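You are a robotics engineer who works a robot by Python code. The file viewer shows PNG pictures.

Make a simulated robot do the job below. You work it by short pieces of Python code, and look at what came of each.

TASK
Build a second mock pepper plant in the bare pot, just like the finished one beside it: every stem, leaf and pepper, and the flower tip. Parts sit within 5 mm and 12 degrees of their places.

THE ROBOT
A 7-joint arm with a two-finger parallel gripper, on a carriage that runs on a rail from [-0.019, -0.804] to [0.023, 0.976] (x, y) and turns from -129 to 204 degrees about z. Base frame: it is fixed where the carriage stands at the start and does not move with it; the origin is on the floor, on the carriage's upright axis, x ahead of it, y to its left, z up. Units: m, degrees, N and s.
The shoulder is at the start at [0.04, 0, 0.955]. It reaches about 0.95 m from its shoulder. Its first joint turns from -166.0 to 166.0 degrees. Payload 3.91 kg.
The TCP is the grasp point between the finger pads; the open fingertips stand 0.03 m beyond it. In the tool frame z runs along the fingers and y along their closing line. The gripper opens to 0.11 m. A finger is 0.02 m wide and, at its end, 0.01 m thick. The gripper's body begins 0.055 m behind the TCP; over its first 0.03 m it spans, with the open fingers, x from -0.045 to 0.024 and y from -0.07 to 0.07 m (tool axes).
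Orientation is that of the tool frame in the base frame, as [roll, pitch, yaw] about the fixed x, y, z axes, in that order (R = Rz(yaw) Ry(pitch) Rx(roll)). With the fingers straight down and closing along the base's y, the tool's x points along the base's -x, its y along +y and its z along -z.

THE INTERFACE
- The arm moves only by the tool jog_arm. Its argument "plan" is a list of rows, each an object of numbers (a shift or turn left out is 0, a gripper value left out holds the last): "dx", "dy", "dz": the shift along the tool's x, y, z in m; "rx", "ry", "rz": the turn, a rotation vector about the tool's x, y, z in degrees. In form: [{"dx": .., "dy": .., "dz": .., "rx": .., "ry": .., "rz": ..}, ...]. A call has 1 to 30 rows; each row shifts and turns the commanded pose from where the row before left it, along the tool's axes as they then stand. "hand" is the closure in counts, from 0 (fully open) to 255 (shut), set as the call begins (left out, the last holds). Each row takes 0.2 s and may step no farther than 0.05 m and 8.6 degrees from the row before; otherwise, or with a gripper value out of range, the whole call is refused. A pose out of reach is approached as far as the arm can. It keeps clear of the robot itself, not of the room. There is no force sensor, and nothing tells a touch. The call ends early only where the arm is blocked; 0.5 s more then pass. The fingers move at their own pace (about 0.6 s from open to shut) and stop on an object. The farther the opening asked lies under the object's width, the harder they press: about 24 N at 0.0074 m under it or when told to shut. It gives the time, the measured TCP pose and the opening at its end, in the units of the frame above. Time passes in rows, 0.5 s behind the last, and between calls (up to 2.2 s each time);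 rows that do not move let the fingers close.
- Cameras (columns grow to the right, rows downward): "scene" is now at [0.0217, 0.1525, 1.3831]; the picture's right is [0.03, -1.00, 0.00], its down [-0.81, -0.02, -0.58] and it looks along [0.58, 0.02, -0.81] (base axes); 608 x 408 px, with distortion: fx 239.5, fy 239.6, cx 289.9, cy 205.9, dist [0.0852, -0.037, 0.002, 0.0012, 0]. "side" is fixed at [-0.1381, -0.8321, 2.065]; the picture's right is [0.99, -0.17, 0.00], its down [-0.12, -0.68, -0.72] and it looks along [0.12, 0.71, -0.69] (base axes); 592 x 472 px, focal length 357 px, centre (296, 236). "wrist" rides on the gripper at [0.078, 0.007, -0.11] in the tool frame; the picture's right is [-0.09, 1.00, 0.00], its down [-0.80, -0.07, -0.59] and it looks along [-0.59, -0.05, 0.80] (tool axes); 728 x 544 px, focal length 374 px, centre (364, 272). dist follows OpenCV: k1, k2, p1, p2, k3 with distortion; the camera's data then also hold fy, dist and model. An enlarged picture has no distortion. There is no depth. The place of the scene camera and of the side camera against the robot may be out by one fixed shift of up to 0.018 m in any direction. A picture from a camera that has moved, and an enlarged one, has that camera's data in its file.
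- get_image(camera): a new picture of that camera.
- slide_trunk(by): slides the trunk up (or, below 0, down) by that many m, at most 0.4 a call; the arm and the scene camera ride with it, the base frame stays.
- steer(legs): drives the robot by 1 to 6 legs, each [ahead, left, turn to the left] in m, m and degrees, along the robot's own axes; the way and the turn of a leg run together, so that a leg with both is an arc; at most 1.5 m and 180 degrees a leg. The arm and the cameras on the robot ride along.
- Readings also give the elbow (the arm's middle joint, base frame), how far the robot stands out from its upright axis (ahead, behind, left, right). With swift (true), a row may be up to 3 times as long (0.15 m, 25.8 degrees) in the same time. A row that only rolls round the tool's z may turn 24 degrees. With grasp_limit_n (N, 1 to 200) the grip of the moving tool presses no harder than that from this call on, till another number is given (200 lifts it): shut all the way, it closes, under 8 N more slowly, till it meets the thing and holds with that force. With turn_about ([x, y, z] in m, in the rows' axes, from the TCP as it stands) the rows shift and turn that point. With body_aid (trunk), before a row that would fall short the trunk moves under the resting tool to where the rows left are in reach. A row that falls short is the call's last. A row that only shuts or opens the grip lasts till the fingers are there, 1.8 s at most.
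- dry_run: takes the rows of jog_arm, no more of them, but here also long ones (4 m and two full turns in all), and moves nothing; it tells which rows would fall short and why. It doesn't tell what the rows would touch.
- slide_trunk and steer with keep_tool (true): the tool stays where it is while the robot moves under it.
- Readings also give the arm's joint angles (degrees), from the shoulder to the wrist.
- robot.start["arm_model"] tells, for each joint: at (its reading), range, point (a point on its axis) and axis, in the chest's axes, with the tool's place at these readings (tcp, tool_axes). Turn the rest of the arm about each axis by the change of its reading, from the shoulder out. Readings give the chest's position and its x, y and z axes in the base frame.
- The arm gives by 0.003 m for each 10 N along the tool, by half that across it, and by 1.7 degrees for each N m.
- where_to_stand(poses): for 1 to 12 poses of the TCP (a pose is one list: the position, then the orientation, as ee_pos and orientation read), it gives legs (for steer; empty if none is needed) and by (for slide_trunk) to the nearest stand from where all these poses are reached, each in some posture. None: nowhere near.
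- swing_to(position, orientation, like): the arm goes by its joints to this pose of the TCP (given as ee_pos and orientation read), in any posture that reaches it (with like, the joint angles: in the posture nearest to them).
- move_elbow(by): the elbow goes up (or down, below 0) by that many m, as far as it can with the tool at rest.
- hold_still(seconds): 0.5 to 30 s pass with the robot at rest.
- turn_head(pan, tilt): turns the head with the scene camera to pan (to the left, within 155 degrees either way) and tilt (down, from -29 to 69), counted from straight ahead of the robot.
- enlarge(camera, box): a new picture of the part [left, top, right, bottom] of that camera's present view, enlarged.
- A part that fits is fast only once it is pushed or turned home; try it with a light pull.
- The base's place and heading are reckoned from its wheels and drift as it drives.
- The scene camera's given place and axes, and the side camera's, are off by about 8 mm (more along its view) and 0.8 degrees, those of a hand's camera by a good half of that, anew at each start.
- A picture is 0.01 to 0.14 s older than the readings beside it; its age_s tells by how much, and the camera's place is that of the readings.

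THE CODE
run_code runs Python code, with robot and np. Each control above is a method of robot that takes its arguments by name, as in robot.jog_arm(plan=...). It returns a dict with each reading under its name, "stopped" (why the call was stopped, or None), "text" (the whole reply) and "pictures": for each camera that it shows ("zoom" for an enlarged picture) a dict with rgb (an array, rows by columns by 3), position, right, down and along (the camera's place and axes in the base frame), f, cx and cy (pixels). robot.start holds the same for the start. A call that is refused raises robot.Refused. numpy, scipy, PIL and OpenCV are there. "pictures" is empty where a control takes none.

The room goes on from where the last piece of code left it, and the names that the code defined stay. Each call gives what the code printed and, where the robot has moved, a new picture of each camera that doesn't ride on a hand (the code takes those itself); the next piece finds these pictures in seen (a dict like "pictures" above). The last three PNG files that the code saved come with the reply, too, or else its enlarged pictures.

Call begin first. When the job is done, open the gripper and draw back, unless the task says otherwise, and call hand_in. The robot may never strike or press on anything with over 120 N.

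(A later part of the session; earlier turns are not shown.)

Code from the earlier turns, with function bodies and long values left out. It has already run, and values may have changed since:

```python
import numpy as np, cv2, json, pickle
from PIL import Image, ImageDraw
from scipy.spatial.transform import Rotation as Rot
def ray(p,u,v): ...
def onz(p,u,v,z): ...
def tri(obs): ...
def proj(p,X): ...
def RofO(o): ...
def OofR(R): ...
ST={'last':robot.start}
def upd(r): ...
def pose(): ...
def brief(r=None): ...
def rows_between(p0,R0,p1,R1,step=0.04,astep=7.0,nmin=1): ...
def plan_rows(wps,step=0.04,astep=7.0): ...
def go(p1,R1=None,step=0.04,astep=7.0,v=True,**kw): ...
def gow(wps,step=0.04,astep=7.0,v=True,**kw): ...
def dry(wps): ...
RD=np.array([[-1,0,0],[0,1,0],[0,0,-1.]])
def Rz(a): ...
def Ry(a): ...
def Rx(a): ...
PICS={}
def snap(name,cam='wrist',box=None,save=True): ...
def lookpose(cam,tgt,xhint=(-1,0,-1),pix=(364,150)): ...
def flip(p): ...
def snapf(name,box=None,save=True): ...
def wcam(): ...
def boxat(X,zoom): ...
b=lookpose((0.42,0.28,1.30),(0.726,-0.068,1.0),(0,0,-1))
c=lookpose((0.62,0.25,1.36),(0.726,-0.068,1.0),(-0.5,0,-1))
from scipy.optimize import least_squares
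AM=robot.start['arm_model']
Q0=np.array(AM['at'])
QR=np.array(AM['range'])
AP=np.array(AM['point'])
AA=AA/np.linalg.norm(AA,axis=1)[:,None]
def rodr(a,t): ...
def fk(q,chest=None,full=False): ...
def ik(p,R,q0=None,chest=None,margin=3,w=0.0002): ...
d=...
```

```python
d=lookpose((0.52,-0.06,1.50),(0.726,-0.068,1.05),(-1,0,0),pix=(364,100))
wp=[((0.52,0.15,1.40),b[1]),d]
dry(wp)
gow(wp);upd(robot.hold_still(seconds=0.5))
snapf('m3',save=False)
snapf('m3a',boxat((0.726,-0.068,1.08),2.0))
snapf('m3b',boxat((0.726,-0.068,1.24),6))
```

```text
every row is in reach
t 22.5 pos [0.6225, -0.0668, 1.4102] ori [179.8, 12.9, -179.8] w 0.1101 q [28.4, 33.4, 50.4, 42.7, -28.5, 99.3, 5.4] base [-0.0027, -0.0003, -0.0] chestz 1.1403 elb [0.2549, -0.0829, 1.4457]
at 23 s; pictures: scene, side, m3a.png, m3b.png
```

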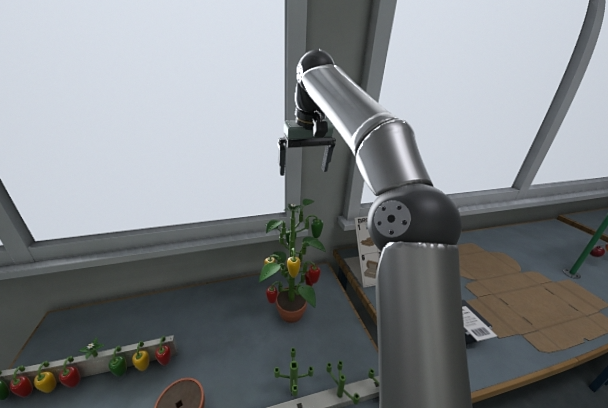

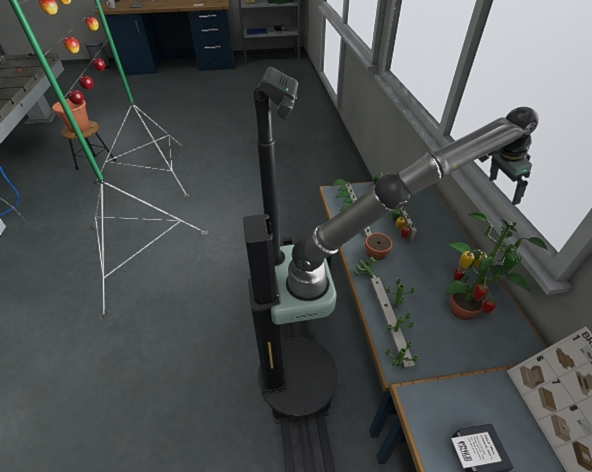

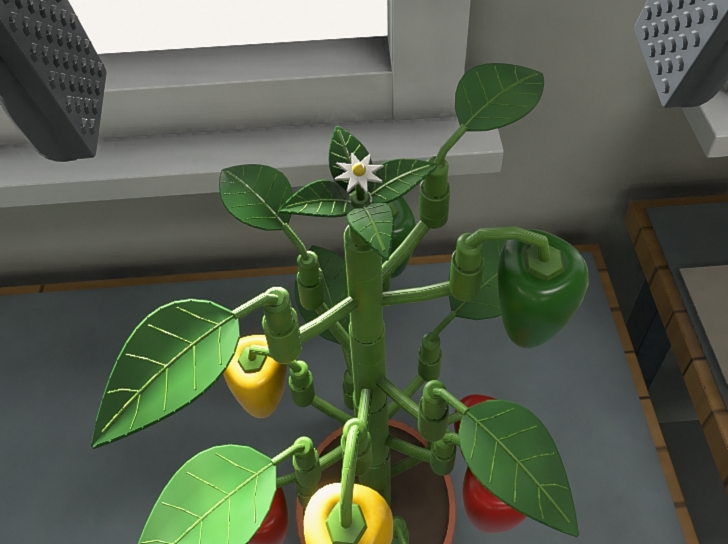

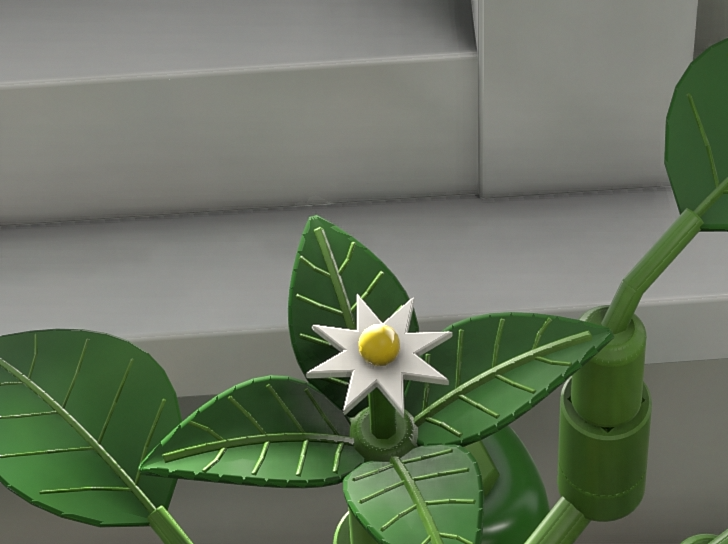

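```python
e=lookpose((0.44,-0.42,1.28),(0.726,-0.068,1.0),(0,0,-1))
print(e[0],ik(*e))
wp=[((0.50,-0.25,1.40),d[1]),e]
dry(wp)
gow(wp);upd(robot.hold_still(seconds=0.5))
snapf('m4',save=False)
snapf('m4a',boxat((0.726,-0.068,1.14),2.4))
snapf('m4b',boxat((0.726,-0.068,0.94),2.4))
```

```text
[ 0.5244 -0.3209  1.2469] (array([ 85.1148,  58.9464,  88.3012,  71.5715, -23.6367,  80.9533, -63.746 ]), np.float64(3.965160562011523e-05))
every row is in reach
t 26.5 pos [0.5244, -0.318, 1.2461] ori [178.3, 40.1, -129.2] w 0.1101 q [82.9, 48.5, 71.6, 72.0, -6.4, 77.5, -74.6] base [-0.0027, -0.0003, -0.0] chestz 1.1399 elb [0.1136, -0.2849, 1.3848]
at 27 s; pictures: scene, side, m4a.png, m4b.png
```

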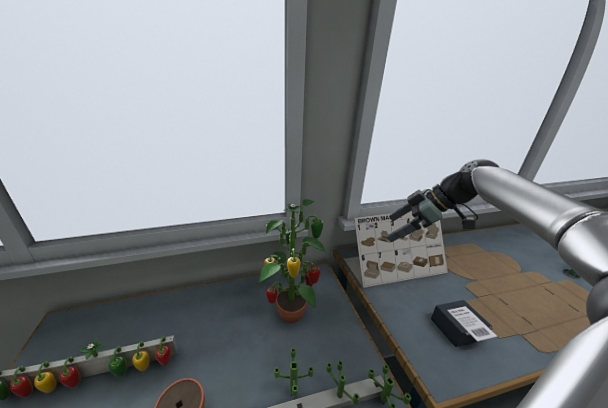

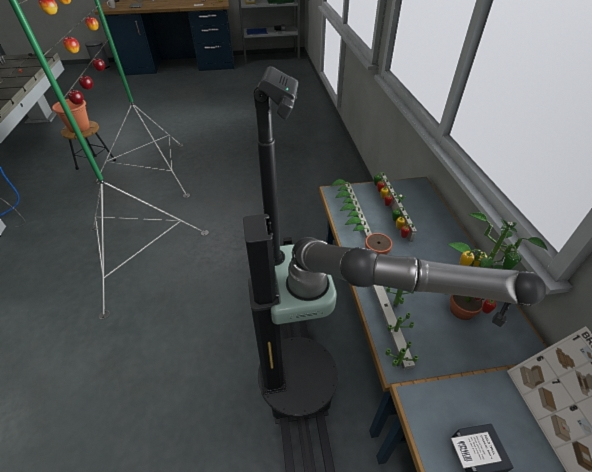

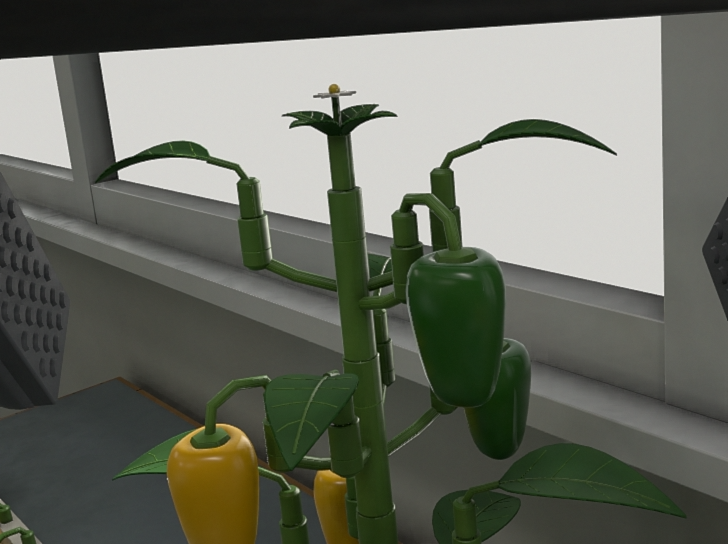

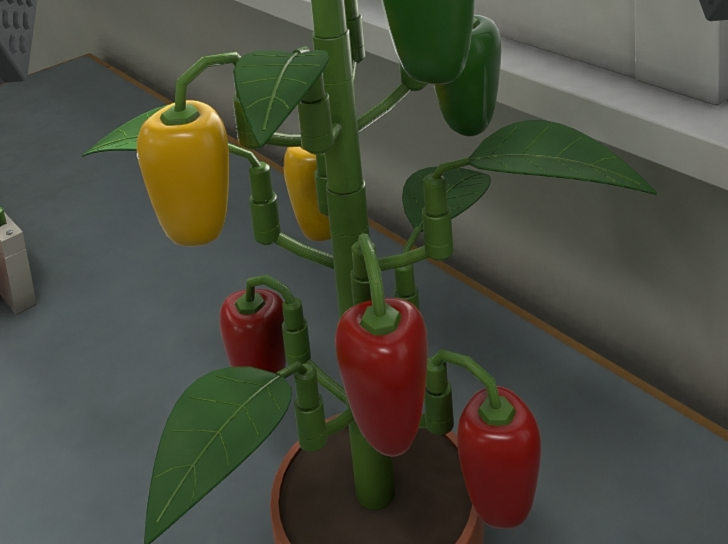

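```python
def T(**kw): return tri([(PICS[k],*v) for k,v in kw.items()])
fl,e_=T(m1a=(344,75),m2a=(361,96),m3a=(358,170),m4a=(333,89));print('flower',fl,e_)
bs,e_=T(m2b=(395,484),m4b=(374,498));print('base',bs,e_)
MP=fl[:2]
MODEL={
'4 leafA':(dict(m1a=(267,174),m3a=(277,294),m4a=(248,180)),dict(m1a=(86,187),m3a=(94,446),m2a=(360,252),m4a=(96,181))),
'4 green':(dict(m1a=(458,179),m2a=(434,181),m3a=(467,240),m4a=(404,211)),dict(m1a=(533,199),m3a=(545,262),m4a=(455,256),m2a=(476,190))),
'4 leafB':(dict(m1a=(428,156),m3a=(437,162),m4a=(442,169)),dict(m1a=(532,139),m3a=(542,72),m4a=(616,154))),
'3 yellow':(dict(m2a=(448,392),m3a=(355,428),m1b=(318,53)),dict(m1b=(301,114),m2b=(473,125),m4b=(180,115))),
'3 leafA':(dict(m1a=(440,356),m2a=(474,334),m3a=(433,390)),dict(m1a=(589,376),m2a=(629,317),m3a=(577,535),m4b=(263,143))),
'3 leafB':(dict(m1a=(313,334),m2a=(291,346),m3a=(307,257)),dict(m1a=(232,316),m2a=(139,351),m3a=(221,172))),
'3 green':(dict(m2a=(331,338),m1a=(394,345)),dict(m2a=(306,446),m4a=(495,459))),
'2 leafA':(dict(m4b=(261,167),m3a=(304,446)),dict(m1b=(27,299),m2b=(337,404),m4b=(84,154))),
'2 yellow':(dict(m2b=(288,220),m3a=(298,367)),dict(m2b=(228,264),m3a=(253,359))),
'2 red':(dict(m1b=(443,208),m4b=(362,243)),dict(m1b=(515,248),m4b=(380,319))),
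'2 leafB':(dict(m1b=(426,144),m4b=(434,177),m3a=(430,338)),dict(m1b=(566,89),m4b=(656,192))),
'1 redA':(dict(m1b=(277,385),m4b=(293,303)),dict(m1b=(208,427),m2b=(316,461),m4b=(249,303))),
'1 leafA':(dict(m2b=(461,326),m4b=(305,370)),dict(m2b=(669,384),m4b=(146,543))),
'1 redB':(dict(m1b=(459,336),m4b=(436,362)),dict(m4b=(497,410),m2b=(437,255))),
'1 leafB':(dict(m4b=(404,266),m3a=(349,375)),dict(m2b=(160,249),m4b=(490,174))),
}
MH={}
for k,(h,t) in MODEL.items():
    H,e1=T(**h);Tp,e2=T(**t);d=H[:2]-MP;d2=Tp-H;MH[k]=(H,Tp)
    print('%-9s az %6.1f r %.4f z %.4f | part az %6.1f len %.4f dz %.4f | err %.1f %.1f'%(k,np.degrees(np.arctan2(d[1],d[0]))%360,np.hypot(*d),H[2],np.degrees(np.arctan2(d2[1],d2[0]))%360,np.hypot(*d2[:2]),d2[2],e1.max()*1e3,e2.max()*1e3))
```

```text
flower [ 0.7168 -0.0664  1.2384] [0.0008 0.0015 0.0022 0.0008]
base [ 0.7174 -0.0668  0.7883] [0.0001 0.0001]
4 leafA   az  128.7 r 0.0492 z 1.1948 | part az  127.9 len 0.0853 dz 0.0024 | err 2.4 2.5
4 green   az  264.6 r 0.0508 z 1.1829 | part az  261.4 len 0.0367 dz -0.0137 | err 1.3 3.0
4 leafB   az  307.3 r 0.0515 z 1.1956 | part az  308.0 len 0.0840 dz 0.0035 | err 1.9 2.0
3 yellow  az  169.9 r 0.0485 z 1.0896 | part az  165.2 len 0.0372 dz -0.0134 | err 1.5 0.6
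3 leafA   az  220.2 r 0.0501 z 1.1032 | part az  218.2 len 0.0852 dz 0.0036 | err 1.3 2.0
3 leafB   az   35.8 r 0.0512 z 1.1031 | part az   39.9 len 0.0832 dz 0.0034 | err 1.6 1.8
3 green   az  346.3 r 0.0536 z 1.0899 | part az  355.6 len 0.0338 dz -0.0852 | err 0.6 1.2
2 leafA   az  126.2 r 0.0474 z 1.0138 | part az  121.7 len 0.1162 dz -0.0020 | err 0.1 0.9
2 yellow  az   58.9 r 0.0498 z 0.9971 | part az   64.0 len 0.0359 dz -0.0149 | err 0.6 1.6
2 red     az  238.6 r 0.0513 z 1.0018 | part az  238.9 len 0.0361 dz -0.0152 | err 0.5 0.4
2 leafB   az  302.6 r 0.0521 z 1.0133 | part az  303.4 len 0.1133 dz 0.0003 | err 1.3 0.2
1 redA    az  102.0 r 0.0490 z 0.9079 | part az  103.4 len 0.0374 dz -0.0136 | err 0.4 0.6
1 leafA   az  195.1 r 0.0501 z 0.9221 | part az  193.0 len 0.1136 dz -0.0011 | err 0.1 0.3
1 redB    az  284.0 r 0.0522 z 0.9093 | part az  280.7 len 0.0367 dz -0.0132 | err 0.4 0.8
1 leafB   az   11.2 r 0.0504 z 0.9202 | part az   12.6 len 0.1171 dz -0.0005 | err 0.2 1.2
at 27 s; pictures: none, as the robot has not moved
```

```python
wp=[((0.42,-0.1,1.2),RD),((0.42,0.26,1.05),RD),((0.43,0.27,0.96),RD)]
dry(wp)
gow(wp);upd(robot.hold_still(seconds=0.5))
snapf('p1')
snapf('p1a',boxat((0.467,0.326,0.79),6))
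snapf('p1b',boxat((0.37,0.2,0.76),2.5))
```

```text
every row is in reach
t 32.0 pos [0.4247, 0.265, 0.9611] ori [-179.5, 0.2, -179.9] w 0.1101 q [0.7, 41.1, 45.2, 113.7, -43.2, 43.6, 70.5] base [-0.0027, -0.0003, -0.0] chestz 1.1389 elb [0.3103, 0.0226, 1.4066]
at 32 s; pictures: scene, side, p1.png, p1a.png, p1b.png
```

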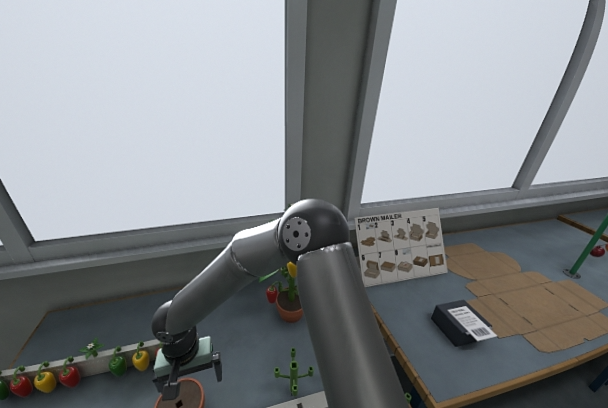

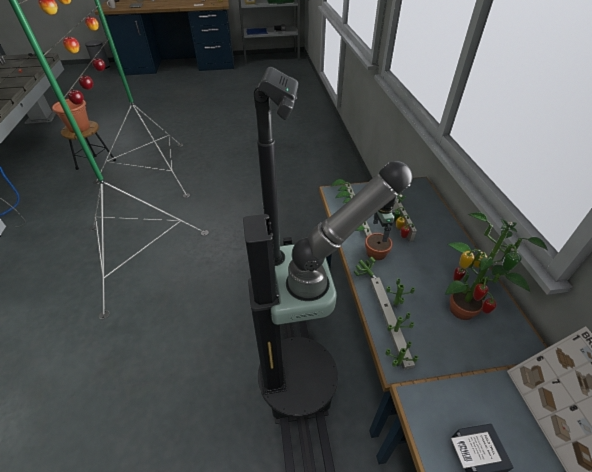

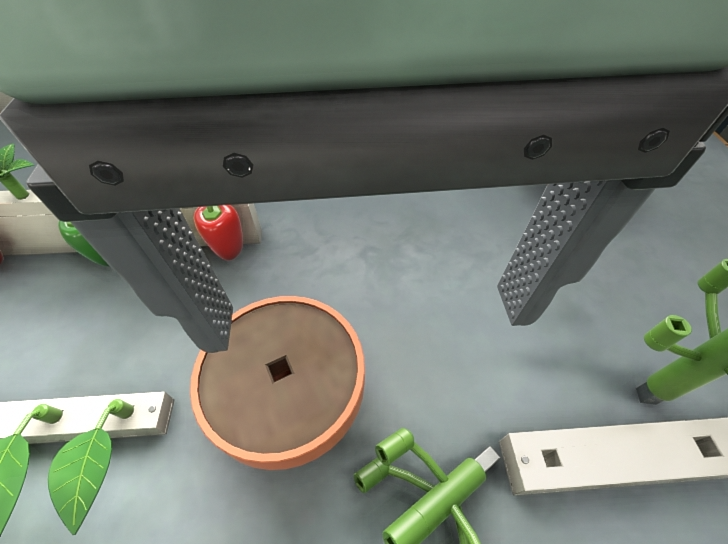

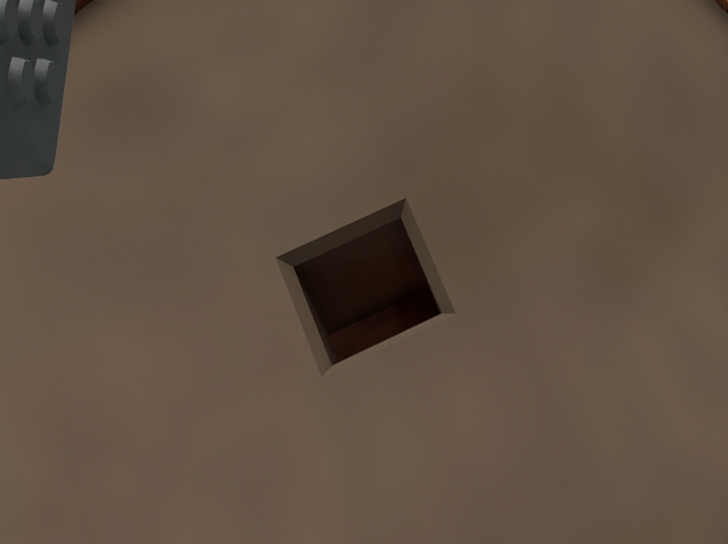

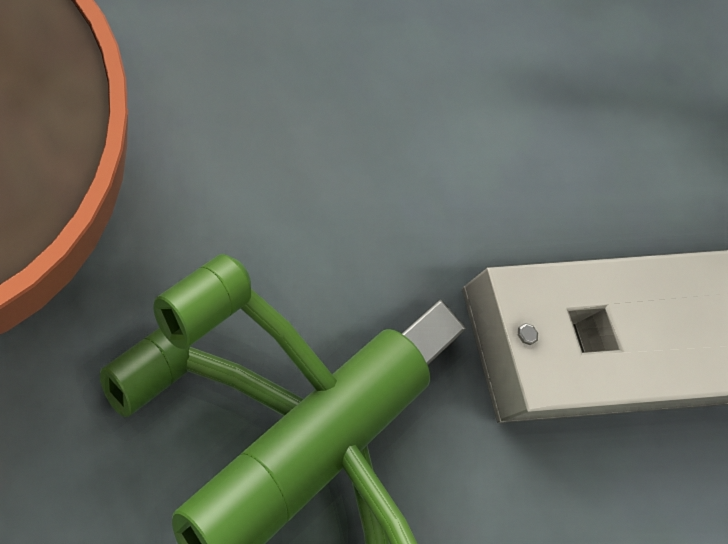

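```python
for k in ('p1','p1a'): print({a:b for a,b in PICS[k].items() if a not in('rgb','ee')})
def goto(p1,R1=None,tol=0.0012,atol=0.6,n=2,v=True,**kw):
    p1=np.array(p1,float);R1=pose()[1] if R1 is None else R1
    r=go(p1,R1,v=False,**kw)
    for i in range(n):
        if r['stopped']:break
        r=upd(robot.hold_still(seconds=0.5));p,R=pose()
        if np.linalg.norm(p-p1)<tol and np.degrees(Rot.from_matrix(R.T@R1).magnitude())<atol:break
        r=go(p1,R1,v=False)
    else: r=upd(robot.hold_still(seconds=0.5))
    if v:brief()
    return r
def clearance(p,R):
    pts=np.array([[0,y,0.03] for y in(-.065,.065)]+[[x,y,-0.055] for x in(-.045,.024) for y in(-.07,.07)]+[[0.11,y,-0.10] for y in (-.04,.04)])
    return (pts@R.T+p)[:,2].min()
FEAT={'pot':np.array([0.462,0.322,0.79]),'h1':np.array([0.3901,0.1227,0.7573]),'ls':onz(PICS['p1'],152,409,0.757)}
print(FEAT)
CT=np.array([0.43,0.26,0.77])
CAL=[]
for yaw,tilt,az,dist in [(0,15,180,.33),(0,35,180,.30),(0,8,0,.34),(45,25,225,.32),(90,20,270,.33),(120,10,330,.34),(60,25,130,.33),(0,25,100,.33),(-45,25,135,.32),(-80,20,90,.33),(-80,15,200,.34),(-30,25,260,.33)]:
    cam=CT+dist*np.array([np.sin(np.radians(tilt))*np.cos(np.radians(az)),np.sin(np.radians(tilt))*np.sin(np.radians(az)),np.cos(np.radians(tilt))])
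    ps=lookpose(cam,CT,Rz(yaw)@np.array([-1,0,0]),pix=(364,140));q,e_=ik(*ps)
    print(yaw,ps[0],round(clearance(*ps),3),q.round(0),round(e_,4));CAL.append(ps)
```

```text
{'position': array([0.3462, 0.2725, 1.0703]), 'right': array([-0.0852, -0.9963,  0.0042]), 'down': array([-0.7979,  0.0657, -0.5992]), 'along': array([ 0.5967, -0.0544, -0.8006]), 'f': 373.7, 'cx': 364.0, 'cy': 272.0, 'age_s': 0.032, 'cam': 'wrist', 'base': [-0.0027, -0.0003, -0.0], 'q': [0.8, 41.0, 45.2, 113.7, -43.2, 43.5, 70.5], 'flip': True}
{'position': array([0.3462, 0.2725, 1.0703]), 'right': array([-0.0852, -0.9963,  0.0042]), 'down': array([-0.7979,  0.0657, -0.5992]), 'along': array([ 0.5967, -0.0544, -0.8006]), 'f': 2248.1, 'cx': 872.4, 'cy': -299.6, 'age_s': 0.032, 'cam': 'wrist', 'base': [-0.0027, -0.0003, -0.0], 'q': [0.8, 41.0, 45.2, 113.7, -43.2, 43.5, 70.5], 'flip': True}
{'pot': array([0.462, 0.322, 0.79 ]), 'h1': array([0.3901, 0.1227, 0.7573]), 'ls': array([0.4542, 0.4364, 0.757 ])}
0 [0.4193 0.2567 0.9772] 0.945 [  5.  40.  49. 115. -39.  45.  66.] 0.0
0 [0.3663 0.2567 0.9365] 0.906 [ -6.  35.  43. 133. -86.  33. 120.] 0.0001
0 [0.5025 0.2567 0.9748] 0.946 [  6.  60.  51.  83. -28.  76.  48.] 0.0
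45 [0.4024 0.2278 0.9631] 0.932 [ 16.  40.  56. 126. -57.  35.  35.] 0.0
90 [0.4333 0.2313 0.9755] 0.944 [ 20.  51.  66. 116. -56.  53. -15.] 0.0
120 [0.444  0.2805 0.9859] 0.949 [  5.  54.  62. 103. -56.  71. -41.] 0.0
60 [0.4011 0.36   0.9495] 0.9 [-27.  57.  41.  88. -53.  84.  33.] 0.0
0 [0.4583 0.3428 0.9582] 0.906 [-20.  59.  40.  77. -37.  84.  69.] 0.0
-45 [0.3978 0.2876 0.9631] 0.932 [-17.  34.  31. 117. -42.  39. 122.] 0.0
-80 [0.4347 0.2888 0.9754] 0.943 [-15.  37.  28. 107. -25.  46. 137.] 0.0
-80 [0.3831 0.1981 0.9729] 0.928 [ 15.  26.  41. 140.  -8.   1. 106.] 0.0
-30 [0.4519 0.1537 0.9468] 0.895 [ 43.  60.  63. 117. -28.  37.  55.] 0.0
at 32 s; pictures: none, as the robot has not moved
```

```python
upd(robot.slide_trunk(by=-0.12,keep_tool=True));brief()
for i,ps in enumerate(CAL):
    p,R=pose()
    r=go(ps[0],ps[1],v=False)
    upd(robot.hold_still(seconds=1.0));brief()
    if r['stopped']:break
    snap('c%d'%i,save=False)
    for k,X in FEAT.items():
        u,v=proj(wcam(),X)[0]
        if 10<u<718 and 10<v<330: snap('c%d_%s'%(i,k),'wrist',boxat(X,6),False)
def sheet(names,fn,cols=4,sz=(300,224),crop=None):
    ims=[]
    for n in names:
        im=PICS[n]['rgb'] if isinstance(n,str) else n
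        im=cv2.resize(im,sz,interpolation=cv2.INTER_AREA)
        if isinstance(n,str): cv2.putText(im,n,(3,14),0,0.5,(255,255,0),1)
        ims.append(im)
    while len(ims)%cols: ims.append(np.zeros_like(ims[0]))
    Image.fromarray(np.vstack([np.hstack(ims[i:i+cols]) for i in range(0,len(ims),cols)])).save(fn)
sheet([k for k in PICS if k.endswith('_pot')],'sh1.png')
sheet([k for k in PICS if k.endswith('_h1')],'sh2.png')
sheet([k for k in PICS if k.endswith('_ls')],'sh3.png')
```

```text
t 34.8 pos [0.4235, 0.2657, 0.9606] ori [-179.7, 0.2, -179.8] w 0.1101 q [9.7, 30.7, 57.0, 109.4, -31.2, 56.9, 61.4] base [-0.0027, -0.0003, -0.0] chestz 1.0208 elb [0.2525, -0.0012, 1.3362]  
t 36.5 pos [0.4214, 0.2578, 0.9787] ori [178.4, -2.2, 179.8] w 0.1101 q [14.0, 29.5, 59.9, 109.1, -26.4, 58.6, 57.3] base [-0.0027, -0.0003, -0.0] chestz 1.0209 elb [0.2443, -0.0182, 1.3419]  
t 38.5 pos [0.3645, 0.2572, 0.9359] ori [178.1, 17.7, -179.9] w 0.1101 q [2.1, 15.9, 50.6, 130.5, -46.1, 33.5, 83.3] base [-0.0027, -0.0003, -0.0] chestz 1.0209 elb [0.169, 0.0257, 1.3791]  
t 41.3 pos [0.5026, 0.2555, 0.9744] ori [178.5, -24.9, -180.0] w 0.1101 q [6.9, 50.5, 55.0, 78.9, -21.6, 87.1, 47.5] base [-0.0027, -0.0003, -0.0] chestz 1.0205 elb [0.347, -0.0044, 1.2448]  
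t 44.3 pos [0.4038, 0.2267, 0.9633] ori [178.3, 7.8, -135.0] w 0.1101 q [30.7, 30.3, 74.9, 121.3, -37.4, 48.0, 19.8] base [-0.0027, -0.0003, -0.0] chestz 1.0205 elb [0.2323, -0.0673, 1.3447]  
t 47.1 pos [0.4328, 0.2306, 0.9744] ori [178.6, 2.8, -90.1] w 0.1101 q [28.2, 44.4, 80.4, 111.0, -45.4, 66.3, -20.5] base [-0.0027, -0.0003, -0.0] chestz 1.021 elb [0.2964, -0.0958, 1.288]  
t 49.5 pos [0.4429, 0.2828, 0.9855] ori [173.5, -8.2, -59.3] w 0.1101 q [10.4, 49.4, 76.1, 97.4, -51.0, 85.0, -43.8] base [-0.0027, -0.0003, -0.0] chestz 1.0209 elb [0.3354, -0.0174, 1.2612]  
t 53.1 pos [0.4026, 0.359, 0.9501] ori [-155.5, -23.2, -130.6] w 0.1101 q [-21.8, 49.0, 51.1, 86.2, -50.0, 96.4, 28.2] base [-0.0027, -0.0003, -0.0] chestz 1.0212 elb [0.3108, 0.1394, 1.252]  
t 56.3 pos [0.4567, 0.3427, 0.9593] ori [-156.6, -11.9, 174.3] w 0.1101 q [-17.9, 50.3, 43.6, 73.5, -32.7, 95.3, 65.9] base [-0.0027, -0.0003, -0.0] chestz 1.0207 elb [0.3276, 0.1217, 1.2425]  
t 59.3 pos [0.3987, 0.2878, 0.9623] ori [178.3, 8.2, 135.3] w 0.1101 q [-8.7, 22.2, 40.4, 112.5, -28.8, 52.5, 109.7] base [-0.0027, -0.0003, -0.0] chestz 1.0206 elb [0.2055, 0.0498, 1.3603]  
t 61.9 pos [0.4369, 0.2885, 0.9773] ori [-177.5, 2.7, 99.9] w 0.1101 q [-10.8, 26.4, 33.4, 101.3, -17.4, 60.9, 131.0] base [-0.0027, -0.0003, -0.0] chestz 1.0206 elb [0.2289, 0.057, 1.3454]  
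t 64.3 pos [0.3837, 0.1977, 0.971] ori [162.6, -19.0, 105.2] w 0.1101 q [25.8, 3.9, 48.7, 135.3, 31.7, 25.3, 73.1] base [-0.0027, -0.0003, -0.0] chestz 1.0206 elb [0.0989, 0.0021, 1.3969]  
t 67.4 pos [0.4506, 0.1529, 0.9476] ori [152.8, -23.2, 160.7] w 0.1101 q [36.6, 32.2, 52.0, 115.6, 13.6, 48.4, 27.1] base [-0.0027, -0.0003, -0.0] chestz 1.0191 elb [0.2366, -0.1084, 1.3304]
at 67 s; pictures: scene, side, sh1.png, sh2.png, sh3.png
```

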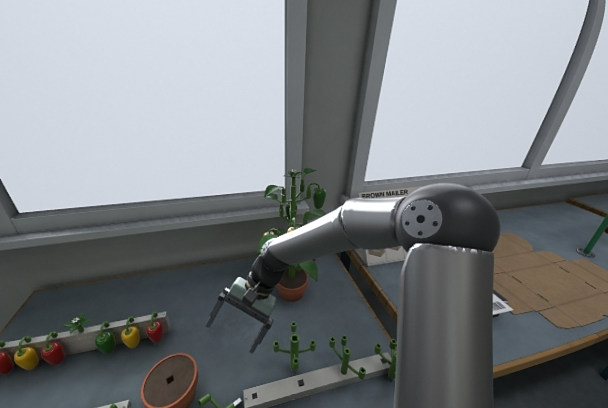

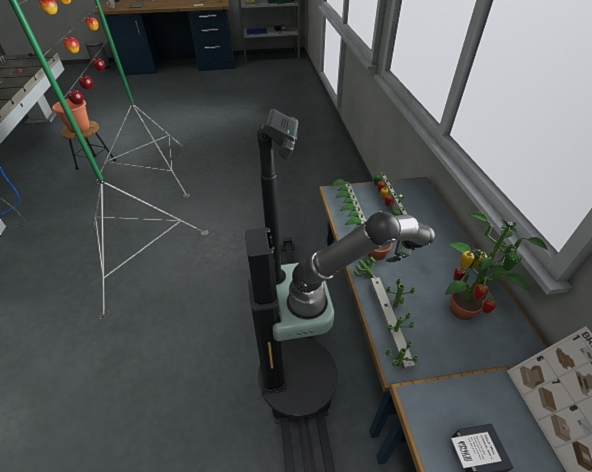

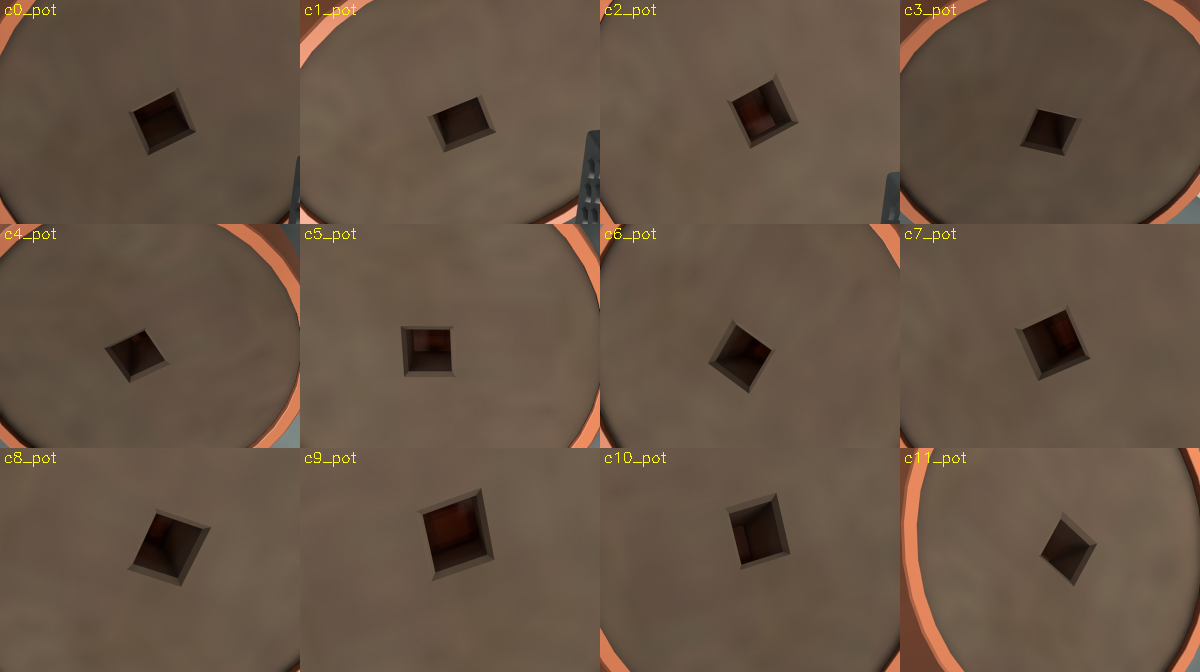

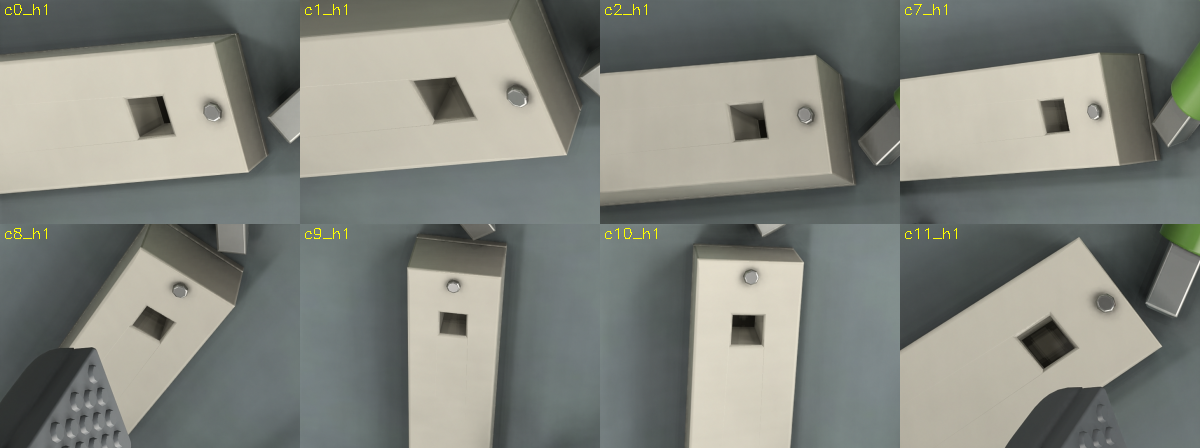

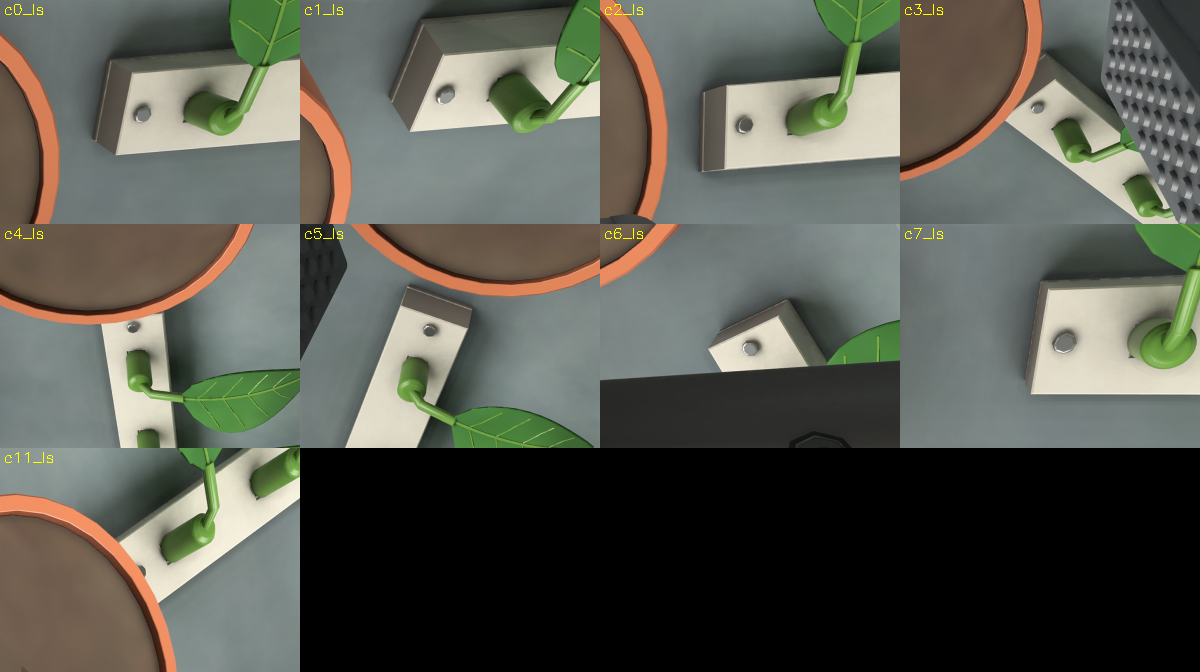

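```python
from scipy.ndimage import map_coordinates, gaussian_filter
def Rcam(p):
    R=np.stack([p['right'],p['down'],p['along']],1)
    if p.get('flip'): R=R@np.diag([-1,-1,1.])
    u,s,vt=np.linalg.svd(R);return u@vt
ws=[p for k,p in PICS.items() if p['cam']=='wrist' and k[0] in 'cmp' and p['f']<400]
Rs=Rot.from_matrix([p['ee'][1].T@Rcam(p) for p in ws]);ts=np.array([p['ee'][1].T@(p['position']-p['ee'][0]) for p in ws])
Rtc=Rs.mean().as_matrix();ttc=ts.mean(0);print(Rtc,ttc,ts.std(0),np.degrees((Rs*Rs.mean().inv()).magnitude()).round(2))
DEL=np.zeros(7)
def cal(p,d=None,noise=None):
    if p['cam']!='wrist': return p
    d=DEL if d is None else d
    R=Rcam(p);t=np.array(p['position'])
    if noise is not None:
        tcp=t-R@Rtc.T@ttc;dR=Rot.from_rotvec(noise[3:]).as_matrix();t=tcp+noise[:3]+dR@(t-tcp);R=dR@R
    t=t+R@d[:3];R=R@Rot.from_rotvec(d[3:6]).as_matrix()
    if p.get('flip'): R=R@np.diag([-1,-1,1.])
    return dict(position=t,right=R[:,0],down=R[:,1],along=R[:,2],f=p['f']*(1+d[6]),cx=p['cx'],cy=p['cy'],rgb=p['rgb'])
def smooth(p,s=1.2):
    key='_g%.1f'%s
    if key not in p: p[key]=np.stack([gaussian_filter(p['rgb'][...,c].astype(np.float32),s) for c in range(3)],-1)
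    return p[key]
def find_edges(p,uv,n,rng,pol=0,chan=None,sig=1.2,prox=0.5):
    # n: unit normals; pol +1: brighter along n
    g=smooth(p,sig);t=np.arange(-rng,rng+.01,0.5)
    X=uv[:,None,:]+t[None,:,None]*n[:,None,:]
    pr=np.stack([map_coordinates(g[...,c],[X[...,1]-.5,X[...,0]-.5],order=1,mode='nearest') for c in range(3)],-1)
    d=np.gradient(pr,axis=1)*2
    pol=np.broadcast_to(pol,len(uv))[:,None]
    w=np.array([.33,.34,.33]) if chan is None else np.array(chan)
    s=np.where(pol==0,np.linalg.norm(d,axis=-1)/1.7,pol*(d@w))
    sw=s*(1-prox*(t/rng)**2)
    i=np.clip(sw.argmax(1),1,len(t)-2);k=np.arange(len(uv))
    a,b,c=s[k,i-1],s[k,i],s[k,i+1];den=a-2*b+c
    off=np.clip(np.where(den<-1e-6,0.5*(a-c)/np.where(den<-1e-6,den,-1),0),-1,1)
    tt=t[i]+off*0.5
    h,w_=g.shape[:2];ok=(uv[:,0]>3)&(uv[:,0]<w_-3)&(uv[:,1]>3)&(uv[:,1]<h-3)&(i>1)&(i<len(t)-2)
    return uv+tt[:,None]*n,np.where(ok,b,0)
def darkblob(p,near,frac=0.6):
    g=smooth(p,2.0).mean(-1);u,v=map(int,near)
    bg=np.median(g[max(0,v-110):v+110,max(0,u-110):u+110])
    m=(g<frac*bg).astype(np.uint8);n,lab,st,ce=cv2.connectedComponentsWithStats(m)
    best=min([i for i in range(1,n) if st[i,4]>300],key=lambda i:np.hypot(*(ce[i]-near)))
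    return ce[best]+.5
OB={'pot':[],'h1':[]}
for i in range(12):
    for k,fr in(('pot',.62),('h1',.75)):
        n='c%d_%s'%(i,k)
        if n in PICS: OB[k].append((n,darkblob(PICS[n],proj(PICS[n],FEAT[k])[0],fr)))
def res(x):
    d=np.r_[x[:6],0];out=[]
    for j,k in enumerate(OB):
        for n,uv in OB[k]: out+=list(proj(cal(PICS[n],d),x[6+3*j:9+3*j])[0]-uv)
    return np.array(out)
s=least_squares(res,np.r_[np.zeros(6),FEAT['pot'],FEAT['h1']],x_scale=0.001)
print(s.x, s.fun.round(0))
DEL[:6]=s.x[:6];FEAT['pot']=s.x[6:9];FEAT['h1']=s.x[9:12]
```

```text
[[-0.0885 -0.8008 -0.5924]
 [ 0.9961 -0.0709 -0.053 ]
 [ 0.0004 -0.5948  0.8039]] [ 0.0778  0.0072 -0.1097] [0.001  0.0009 0.0006] [0.09 0.18 0.13 0.13 0.11 0.19 0.07 0.17 0.11 0.13 0.09 0.09 0.11 0.21 0.1  0.15 0.04]
[ 0.0036  0.0032  0.001   0.0095 -0.011   0.0211  0.4668  0.3284  0.7934  0.3897  0.123   0.7494] [ -4.   6.   2. -10.   1. -10.  -2.   3.  -2.   4.   2.   8.  -3.  -2.   3.   8.  -7.  -0.  13.   1.  -5.   6.   0.  -4.  -9.   7.   3.   5.   1.  -8.  -4.
   9.   3. -22.  14.  -3.  -3.  11.  -5. -10.]
at 67 s; pictures: none, as the robot has not moved
```

```python
def sq(c,half,yaw,R=None):
    R=Rz(yaw) if R is None else R
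    return np.array(c)+np.array([[1,1,0],[-1,1,0],[-1,-1,0],[1,-1,0]])*half@R.T
def seg_samples(a,b,n=10,m=0.15):
    t=np.linspace(m,1-m,n)[:,None];return a+(b-a)*t
def hole_lines(c,par,chamfer=True):
    # par: x,y,z,yaw,outer half,inner half,depth ; returns the image polygon edges (a,b) of the dark region
    O=proj(c,sq(par[:3],par[4],par[3]));out=[]
    if chamfer: I=proj(c,sq(par[:3]-[0,0,par[6]],par[5],par[3]))
    ce=O.mean(0)
    for i in range(4):
        a,b=O[i],O[(i+1)%4];n=np.array([b[1]-a[1],a[0]-b[0]]);n/=np.linalg.norm(n)
        if n@(a-ce)<0:n=-n
        if chamfer:
            a2,b2=I[i],I[(i+1)%4]
            if n@((a2+b2)/2-a)<0:
                a,b=a2,b2;n2=np.array([b[1]-a[1],a[0]-b[0]]);n2/=np.linalg.norm(n2);n=n2*np.sign(n2@n)
        out.append((a,b,n))
    return out
print(onz(cal(PICS['p1a']),276,257,0.7945),onz(cal(PICS['p1a']),406,199,0.7945),onz(cal(PICS['p1a']),455,313,0.7945),onz(cal(PICS['p1a']),323,376,0.7945))
views=[i for i in range(12)]
HP={'pot':np.r_[FEAT['pot']+[0,0,.001],19,0.0088,0.0072,0.002],'h1':np.r_[FEAT['h1']+[0,0,.001],0,0.0062,0,0]}
NZ=np.zeros((12,6))
def calib_iter(rng,sp=0.0007,sr=0.002,fitf=False):
    global DEL,NZ
    E=[]
    for i in views:
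        for k in HP:
            n='c%d_%s'%(i,k)
            if n not in PICS: continue
            for j,(a,b,nn) in enumerate(hole_lines(cal(PICS[n],DEL,NZ[i]),HP[k],k=='pot')):
                uv=seg_samples(a,b,8,.2);e,st=find_edges(PICS[n],uv,np.tile(nn,(len(uv),1)),rng,1)
                E.append((i,k,n,j,e[st>0.7]))
    def un(x):
        return np.r_[x[:6],x[6]*fitf],{'pot':x[7:14],'h1':np.r_[x[14:19],0,0]},x[19:].reshape(12,6)
    def res(x):
        d,hp,nz=un(x);out=[];cache={}
        for i,k,n,j,e in E:
            if n not in cache: cache[n]=hole_lines(cal(PICS[n],d,nz[i]),hp[k],k=='pot')
            a,b,nn=cache[n][j];out.append((e-a)@nn/1.5)
        return np.r_[np.concatenate(out),(nz[:,:3]/sp).ravel(),(nz[:,3:]/sr).ravel(),x[6]/0.01,(hp['pot'][4]-hp['pot'][5]-0.0016)/0.0005,(hp['pot'][6]-0.002)/0.001]
    x0=np.r_[DEL,HP['pot'],HP['h1'][:5],NZ.ravel()];sc=np.full(len(x0),0.001);sc[10]=sc[17]=1
    s=least_squares(res,x0,x_scale=sc,loss='soft_l1',max_nfev=15)
    DEL,hp,NZ=un(s.x);HP.update(hp)
    cov=np.linalg.inv(s.jac.T@s.jac)
    print('DEL',DEL,'sd',np.sqrt(np.diag(cov))[:7],'\n',HP,'res',np.median(abs(s.fun[:-75]))*1.5,'noise',NZ.std(0))
for rng in (20,12,6): calib_iter(rng)
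print(NZ*1000)
```

```text
[0.4712 0.3399 0.7945] [0.4775 0.3233 0.7945] [0.4612 0.3169 0.7945] [0.4548 0.3333 0.7945]
DEL [ 0.0024  0.0059 -0.0001  0.0152 -0.0143  0.0388  0.    ] sd [0.0012 0.0039 0.0096 0.0037 0.0052 0.0092 0.01  ] 
 {'pot': array([ 0.4682,  0.3276,  0.796 , 20.0915,  0.0091,  0.0076,  0.0022]), 'h1': array([ 0.3871,  0.1227,  0.7468, -3.1414,  0.0061,  0.    ,  0.    ])} res 1.0470209376262938 noise [0.0006 0.0004 0.0012 0.0009 0.0014 0.0015]
DEL [ 0.0011  0.0084  0.      0.0223 -0.0157  0.053  -0.    ] sd [0.0014 0.004  0.0098 0.004  0.0058 0.0095 0.01  ] 
 {'pot': array([ 0.4693,  0.327 ,  0.7965, 19.6077,  0.0091,  0.0076,  0.0022]), 'h1': array([ 0.3854,  0.123 ,  0.7461, -3.8984,  0.0061,  0.    ,  0.    ])} res 0.7364881760513474 noise [0.0007 0.0006 0.0017 0.0012 0.0013 0.0024]
DEL [ 0.0018  0.0035  0.002   0.0103 -0.01    0.0318 -0.    ] sd [0.0011 0.0042 0.011  0.0029 0.0044 0.0081 0.01  ] 
 {'pot': array([ 0.4673,  0.3274,  0.7952, 20.9007,  0.009 ,  0.0074,  0.0019]), 'h1': array([ 0.3887,  0.1232,  0.7464, -2.857 ,  0.006 ,  0.    ,  0.    ])} res 0.3250458201023974 noise [0.0007 0.0005 0.001  0.0006 0.0008 0.0017]
[[ 0.5441 -0.5728  0.6874 -0.3248 -0.5688 -2.7521]
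 [-0.3906  0.4965 -0.6454  0.4242  1.3601  0.4399]
 [-1.3062  0.3196 -2.4008  1.3019  0.2285  3.6722]
 [ 0.653  -0.4318  0.1219 -0.2541 -0.5376 -0.6222]
 [ 0.2826  0.0115 -0.5014 -0.1241  0.5165 -0.1848]
 [-0.4655 -0.0104 -0.6545  0.0002  1.1008  0.1178]
 [-0.     -0.4316  0.3804 -0.7926 -0.2406 -0.1687]
 [ 1.106   0.8315  0.4546  0.2063 -0.7162 -0.1364]
 [-0.2424  0.3405  1.0499 -1.192   0.908  -0.3529]
 [ 0.8218 -0.2721  0.1027 -0.2652 -1.5783  0.9593]
 [-0.1976 -0.7832  1.3303 -0.5516  0.3181 -2.0909]
 [-0.8061  0.5157 -1.1457  0.0049  0.7704  3.0487]]
at 67 s; pictures: none, as the robot has not moved
```

```python
print(T(a3=(208,165),a4=(186,247),s1=(523,212))[0], T(a3=(360,198),a2=(65,212),s1=(393,175))[0], tri([(PICS['s1'],263,116),(robot.start['pictures']['side'],398.7,280.3)])[0])
STM={1:np.array([0.455,-0.002,0.84]),2:np.array([0.36,-0.25,0.835]),4:np.array([0.385,-0.125,0.84])}
def pv(tgt,yaw,tilt,az,dist,pix=(364,140)):
    tgt=np.array(tgt,float)
    cam=tgt+dist*np.array([np.sin(np.radians(tilt))*np.cos(np.radians(az)),np.sin(np.radians(tilt))*np.sin(np.radians(az)),np.cos(np.radians(tilt))])
    return lookpose(cam,tgt,Rz(yaw)@np.array([-1,0,0]),pix=pix)
ps=pv(STM[1],0,15,180,0.24);print(ps[0],clearance(*ps))
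go(*ps);upd(robot.hold_still(seconds=1))
snap('d0')
snap('d0_1','wrist',boxat(STM[1]-[0,0,.01],2.4))
snap('d0_z','wrist',boxat(STM[1],6))
```

```text
[ 0.3463 -0.2513  0.8485] [ 0.3849 -0.1266  0.8501] [0.4263 0.0098 0.9081]
[ 0.4669 -0.0061  0.9593] 0.9275555859832708
t 69.1 pos [0.4654, -0.008, 0.9606] ori [178.3, -1.7, -179.9] w 0.1101 q [38.8, 20.0, 43.5, 116.1, -15.2, 51.7, 12.8] base [-0.0027, -0.0003, -0.0] chestz 1.0195 elb [0.1762, -0.0769, 1.3687]
at 70 s; pictures: scene, side, d0.png, d0_1.png, d0_z.png
```

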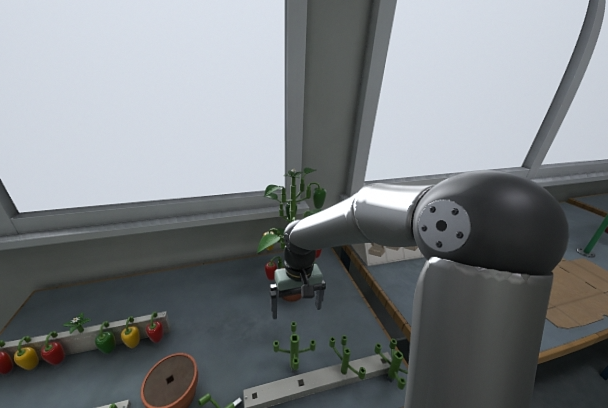

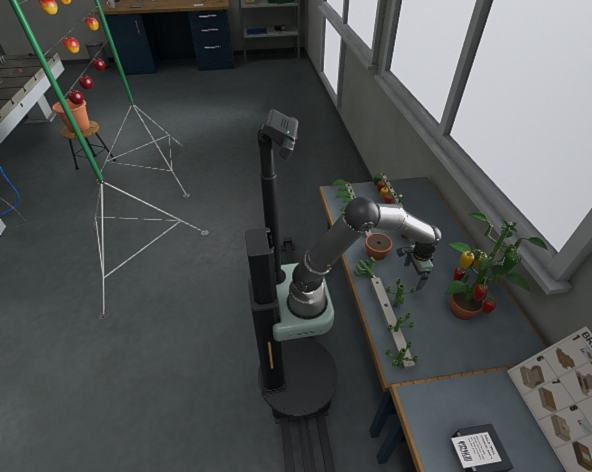

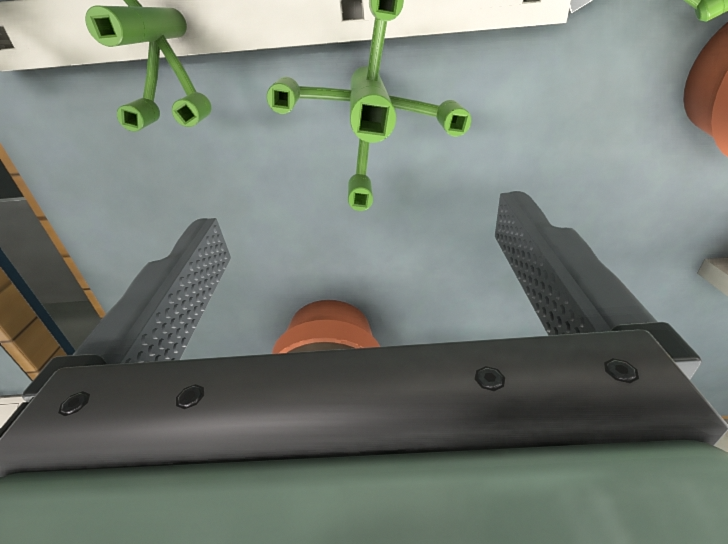

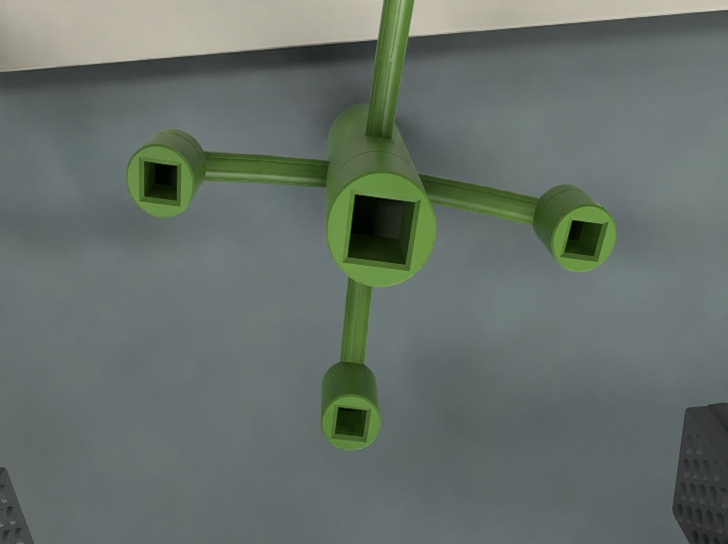

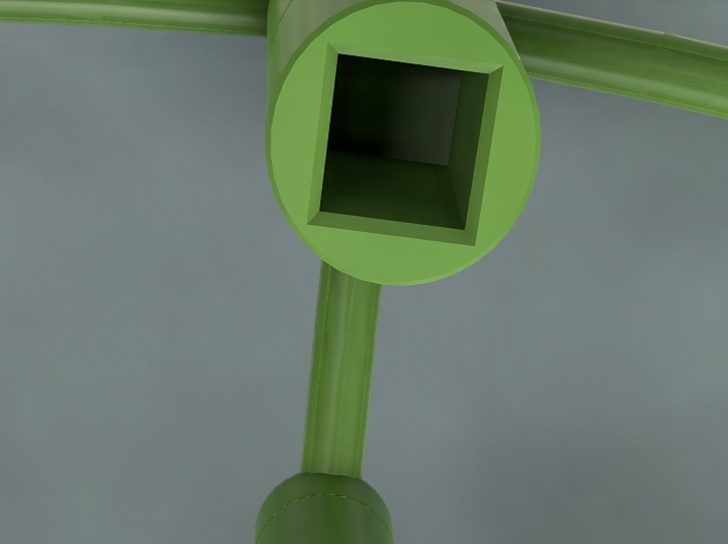

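```python
STM={1:np.array([0.446,-0.003,0.848]),2:np.array([0.346,-0.251,0.848]),4:np.array([0.385,-0.127,0.85])}
VW=[(1,0,15,180,.25,(364,170)),(1,0,33,180,.27,(364,200)),(1,80,20,260,.25,(364,170)),(1,-70,25,110,.26,(364,170)),(1,0,10,0,.27,(364,90)),
    (4,0,15,180,.27,(364,170)),(4,0,28,90,.30,(364,170)),(4,0,28,270,.30,(364,170)),(4,-90,15,90,.27,(364,170)),(4,0,5,180,.36,(364,90)),
    (2,0,15,180,.25,(364,170)),(2,60,28,240,.27,(364,170)),(2,-60,28,120,.27,(364,170)),(2,0,12,0,.27,(364,110))]
PS=[pv(STM[k],*a) for k,*a in VW]
for ps in PS: print(ps[0],round(clearance(*ps),3),*[np.round(x,3) for x in ik(*ps)])
```

```text
[ 0.4469 -0.0063  0.9719] 0.94 [ 39.597  18.766  44.405 115.925 -12.642  57.189  11.523] 0.0
[ 0.3905 -0.0055  0.9756] 0.943 [ 42.189  -0.031  39.967 133.614   4.378  39.073  -5.615] 0.0
[ 0.4476 -0.0133  0.9715] 0.939 [ 56.669  25.223  66.84  118.347 -28.395  57.041 -54.608] 0.0
[0.4344 0.0192 0.9792] 0.947 [ 28.859   9.32   36.251 123.31  -12.076  46.945  84.903] 0.0
[ 0.5273 -0.0083  0.9838] 0.955 [ 27.309  36.518  38.608  88.982 -17.712  82.649  15.145] 0.0
[ 0.3807 -0.1303  0.9932] 0.961 [ 55.015   8.471  37.163 121.786  -6.     58.065 -14.3  ] 0.0
[ 0.4179 -0.0504  1.0011] 0.947 [ 26.404  20.946  36.923 111.562 -31.682  82.053  30.458] 0.0
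[ 0.4179 -0.2095  0.998 ] 0.941 [ 64.145  36.905  43.446  93.195  -5.866  90.65  -23.26 ] 0.0
[ 0.3817 -0.1227  0.9932] 0.961 [ 51.043   4.194  28.988 125.731   5.662  51.195  64.408] 0.0
[ 0.4206 -0.1323  1.0918] 1.061 [ 52.684   6.781  37.054 106.226  -4.813  73.963 -14.034] 0.0
[ 0.3469 -0.2543  0.9719] 0.94 [ 67.651  15.096  33.397 117.745 -12.145  56.425 -27.289] 0.0
[ 0.3307 -0.2842  0.9866] 0.955 [108.713  32.965  78.561 116.781 -29.18   61.756 -76.385] 0.0
[ 0.3249 -0.2212  0.9866] 0.955 [ 59.678   0.275  22.647 131.076  -1.413  41.582  23.829] 0.0
[ 0.4262 -0.2559  0.9796] 0.951 [ 51.79   32.668  32.055  94.34  -24.12   83.342 -11.745] 0.0
at 70 s; pictures: none, as the robot has not moved
```

```python
for i,ps in enumerate(PS):
    r=go(ps[0],ps[1],v=False)
    upd(robot.hold_still(seconds=1.0))
    if r['stopped']:break
    snap('e%d'%i,save=False)
    for k,X in STM.items():
        u,v=proj(wcam(),X-[0,0,.005])[0]
        if 40<u<688 and 20<v<300: snap('e%d_%d'%(i,k),'wrist',boxat(X-[0,0,.005],2.1),False)
brief()
for j,k in enumerate((1,4,2)):
    sheet([n for n in PICS if n[0]=='e' and n.endswith('_%d'%k)],'sh%d.png'%j,cols=5,sz=(243,181))
```

```text
t 116.7 pos [0.4255, -0.2565, 0.9793] ori [179.1, -25.0, 179.7] w 0.1101 q [60.1, 36.5, 44.6, 94.4, -30.4, 86.0, -5.9] base [-0.0027, -0.0003, -0.0] chestz 1.0208 elb [0.1859, -0.1999, 1.3104]
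at 117 s; pictures: scene, side, sh0.png, sh1.png, sh2.png
```

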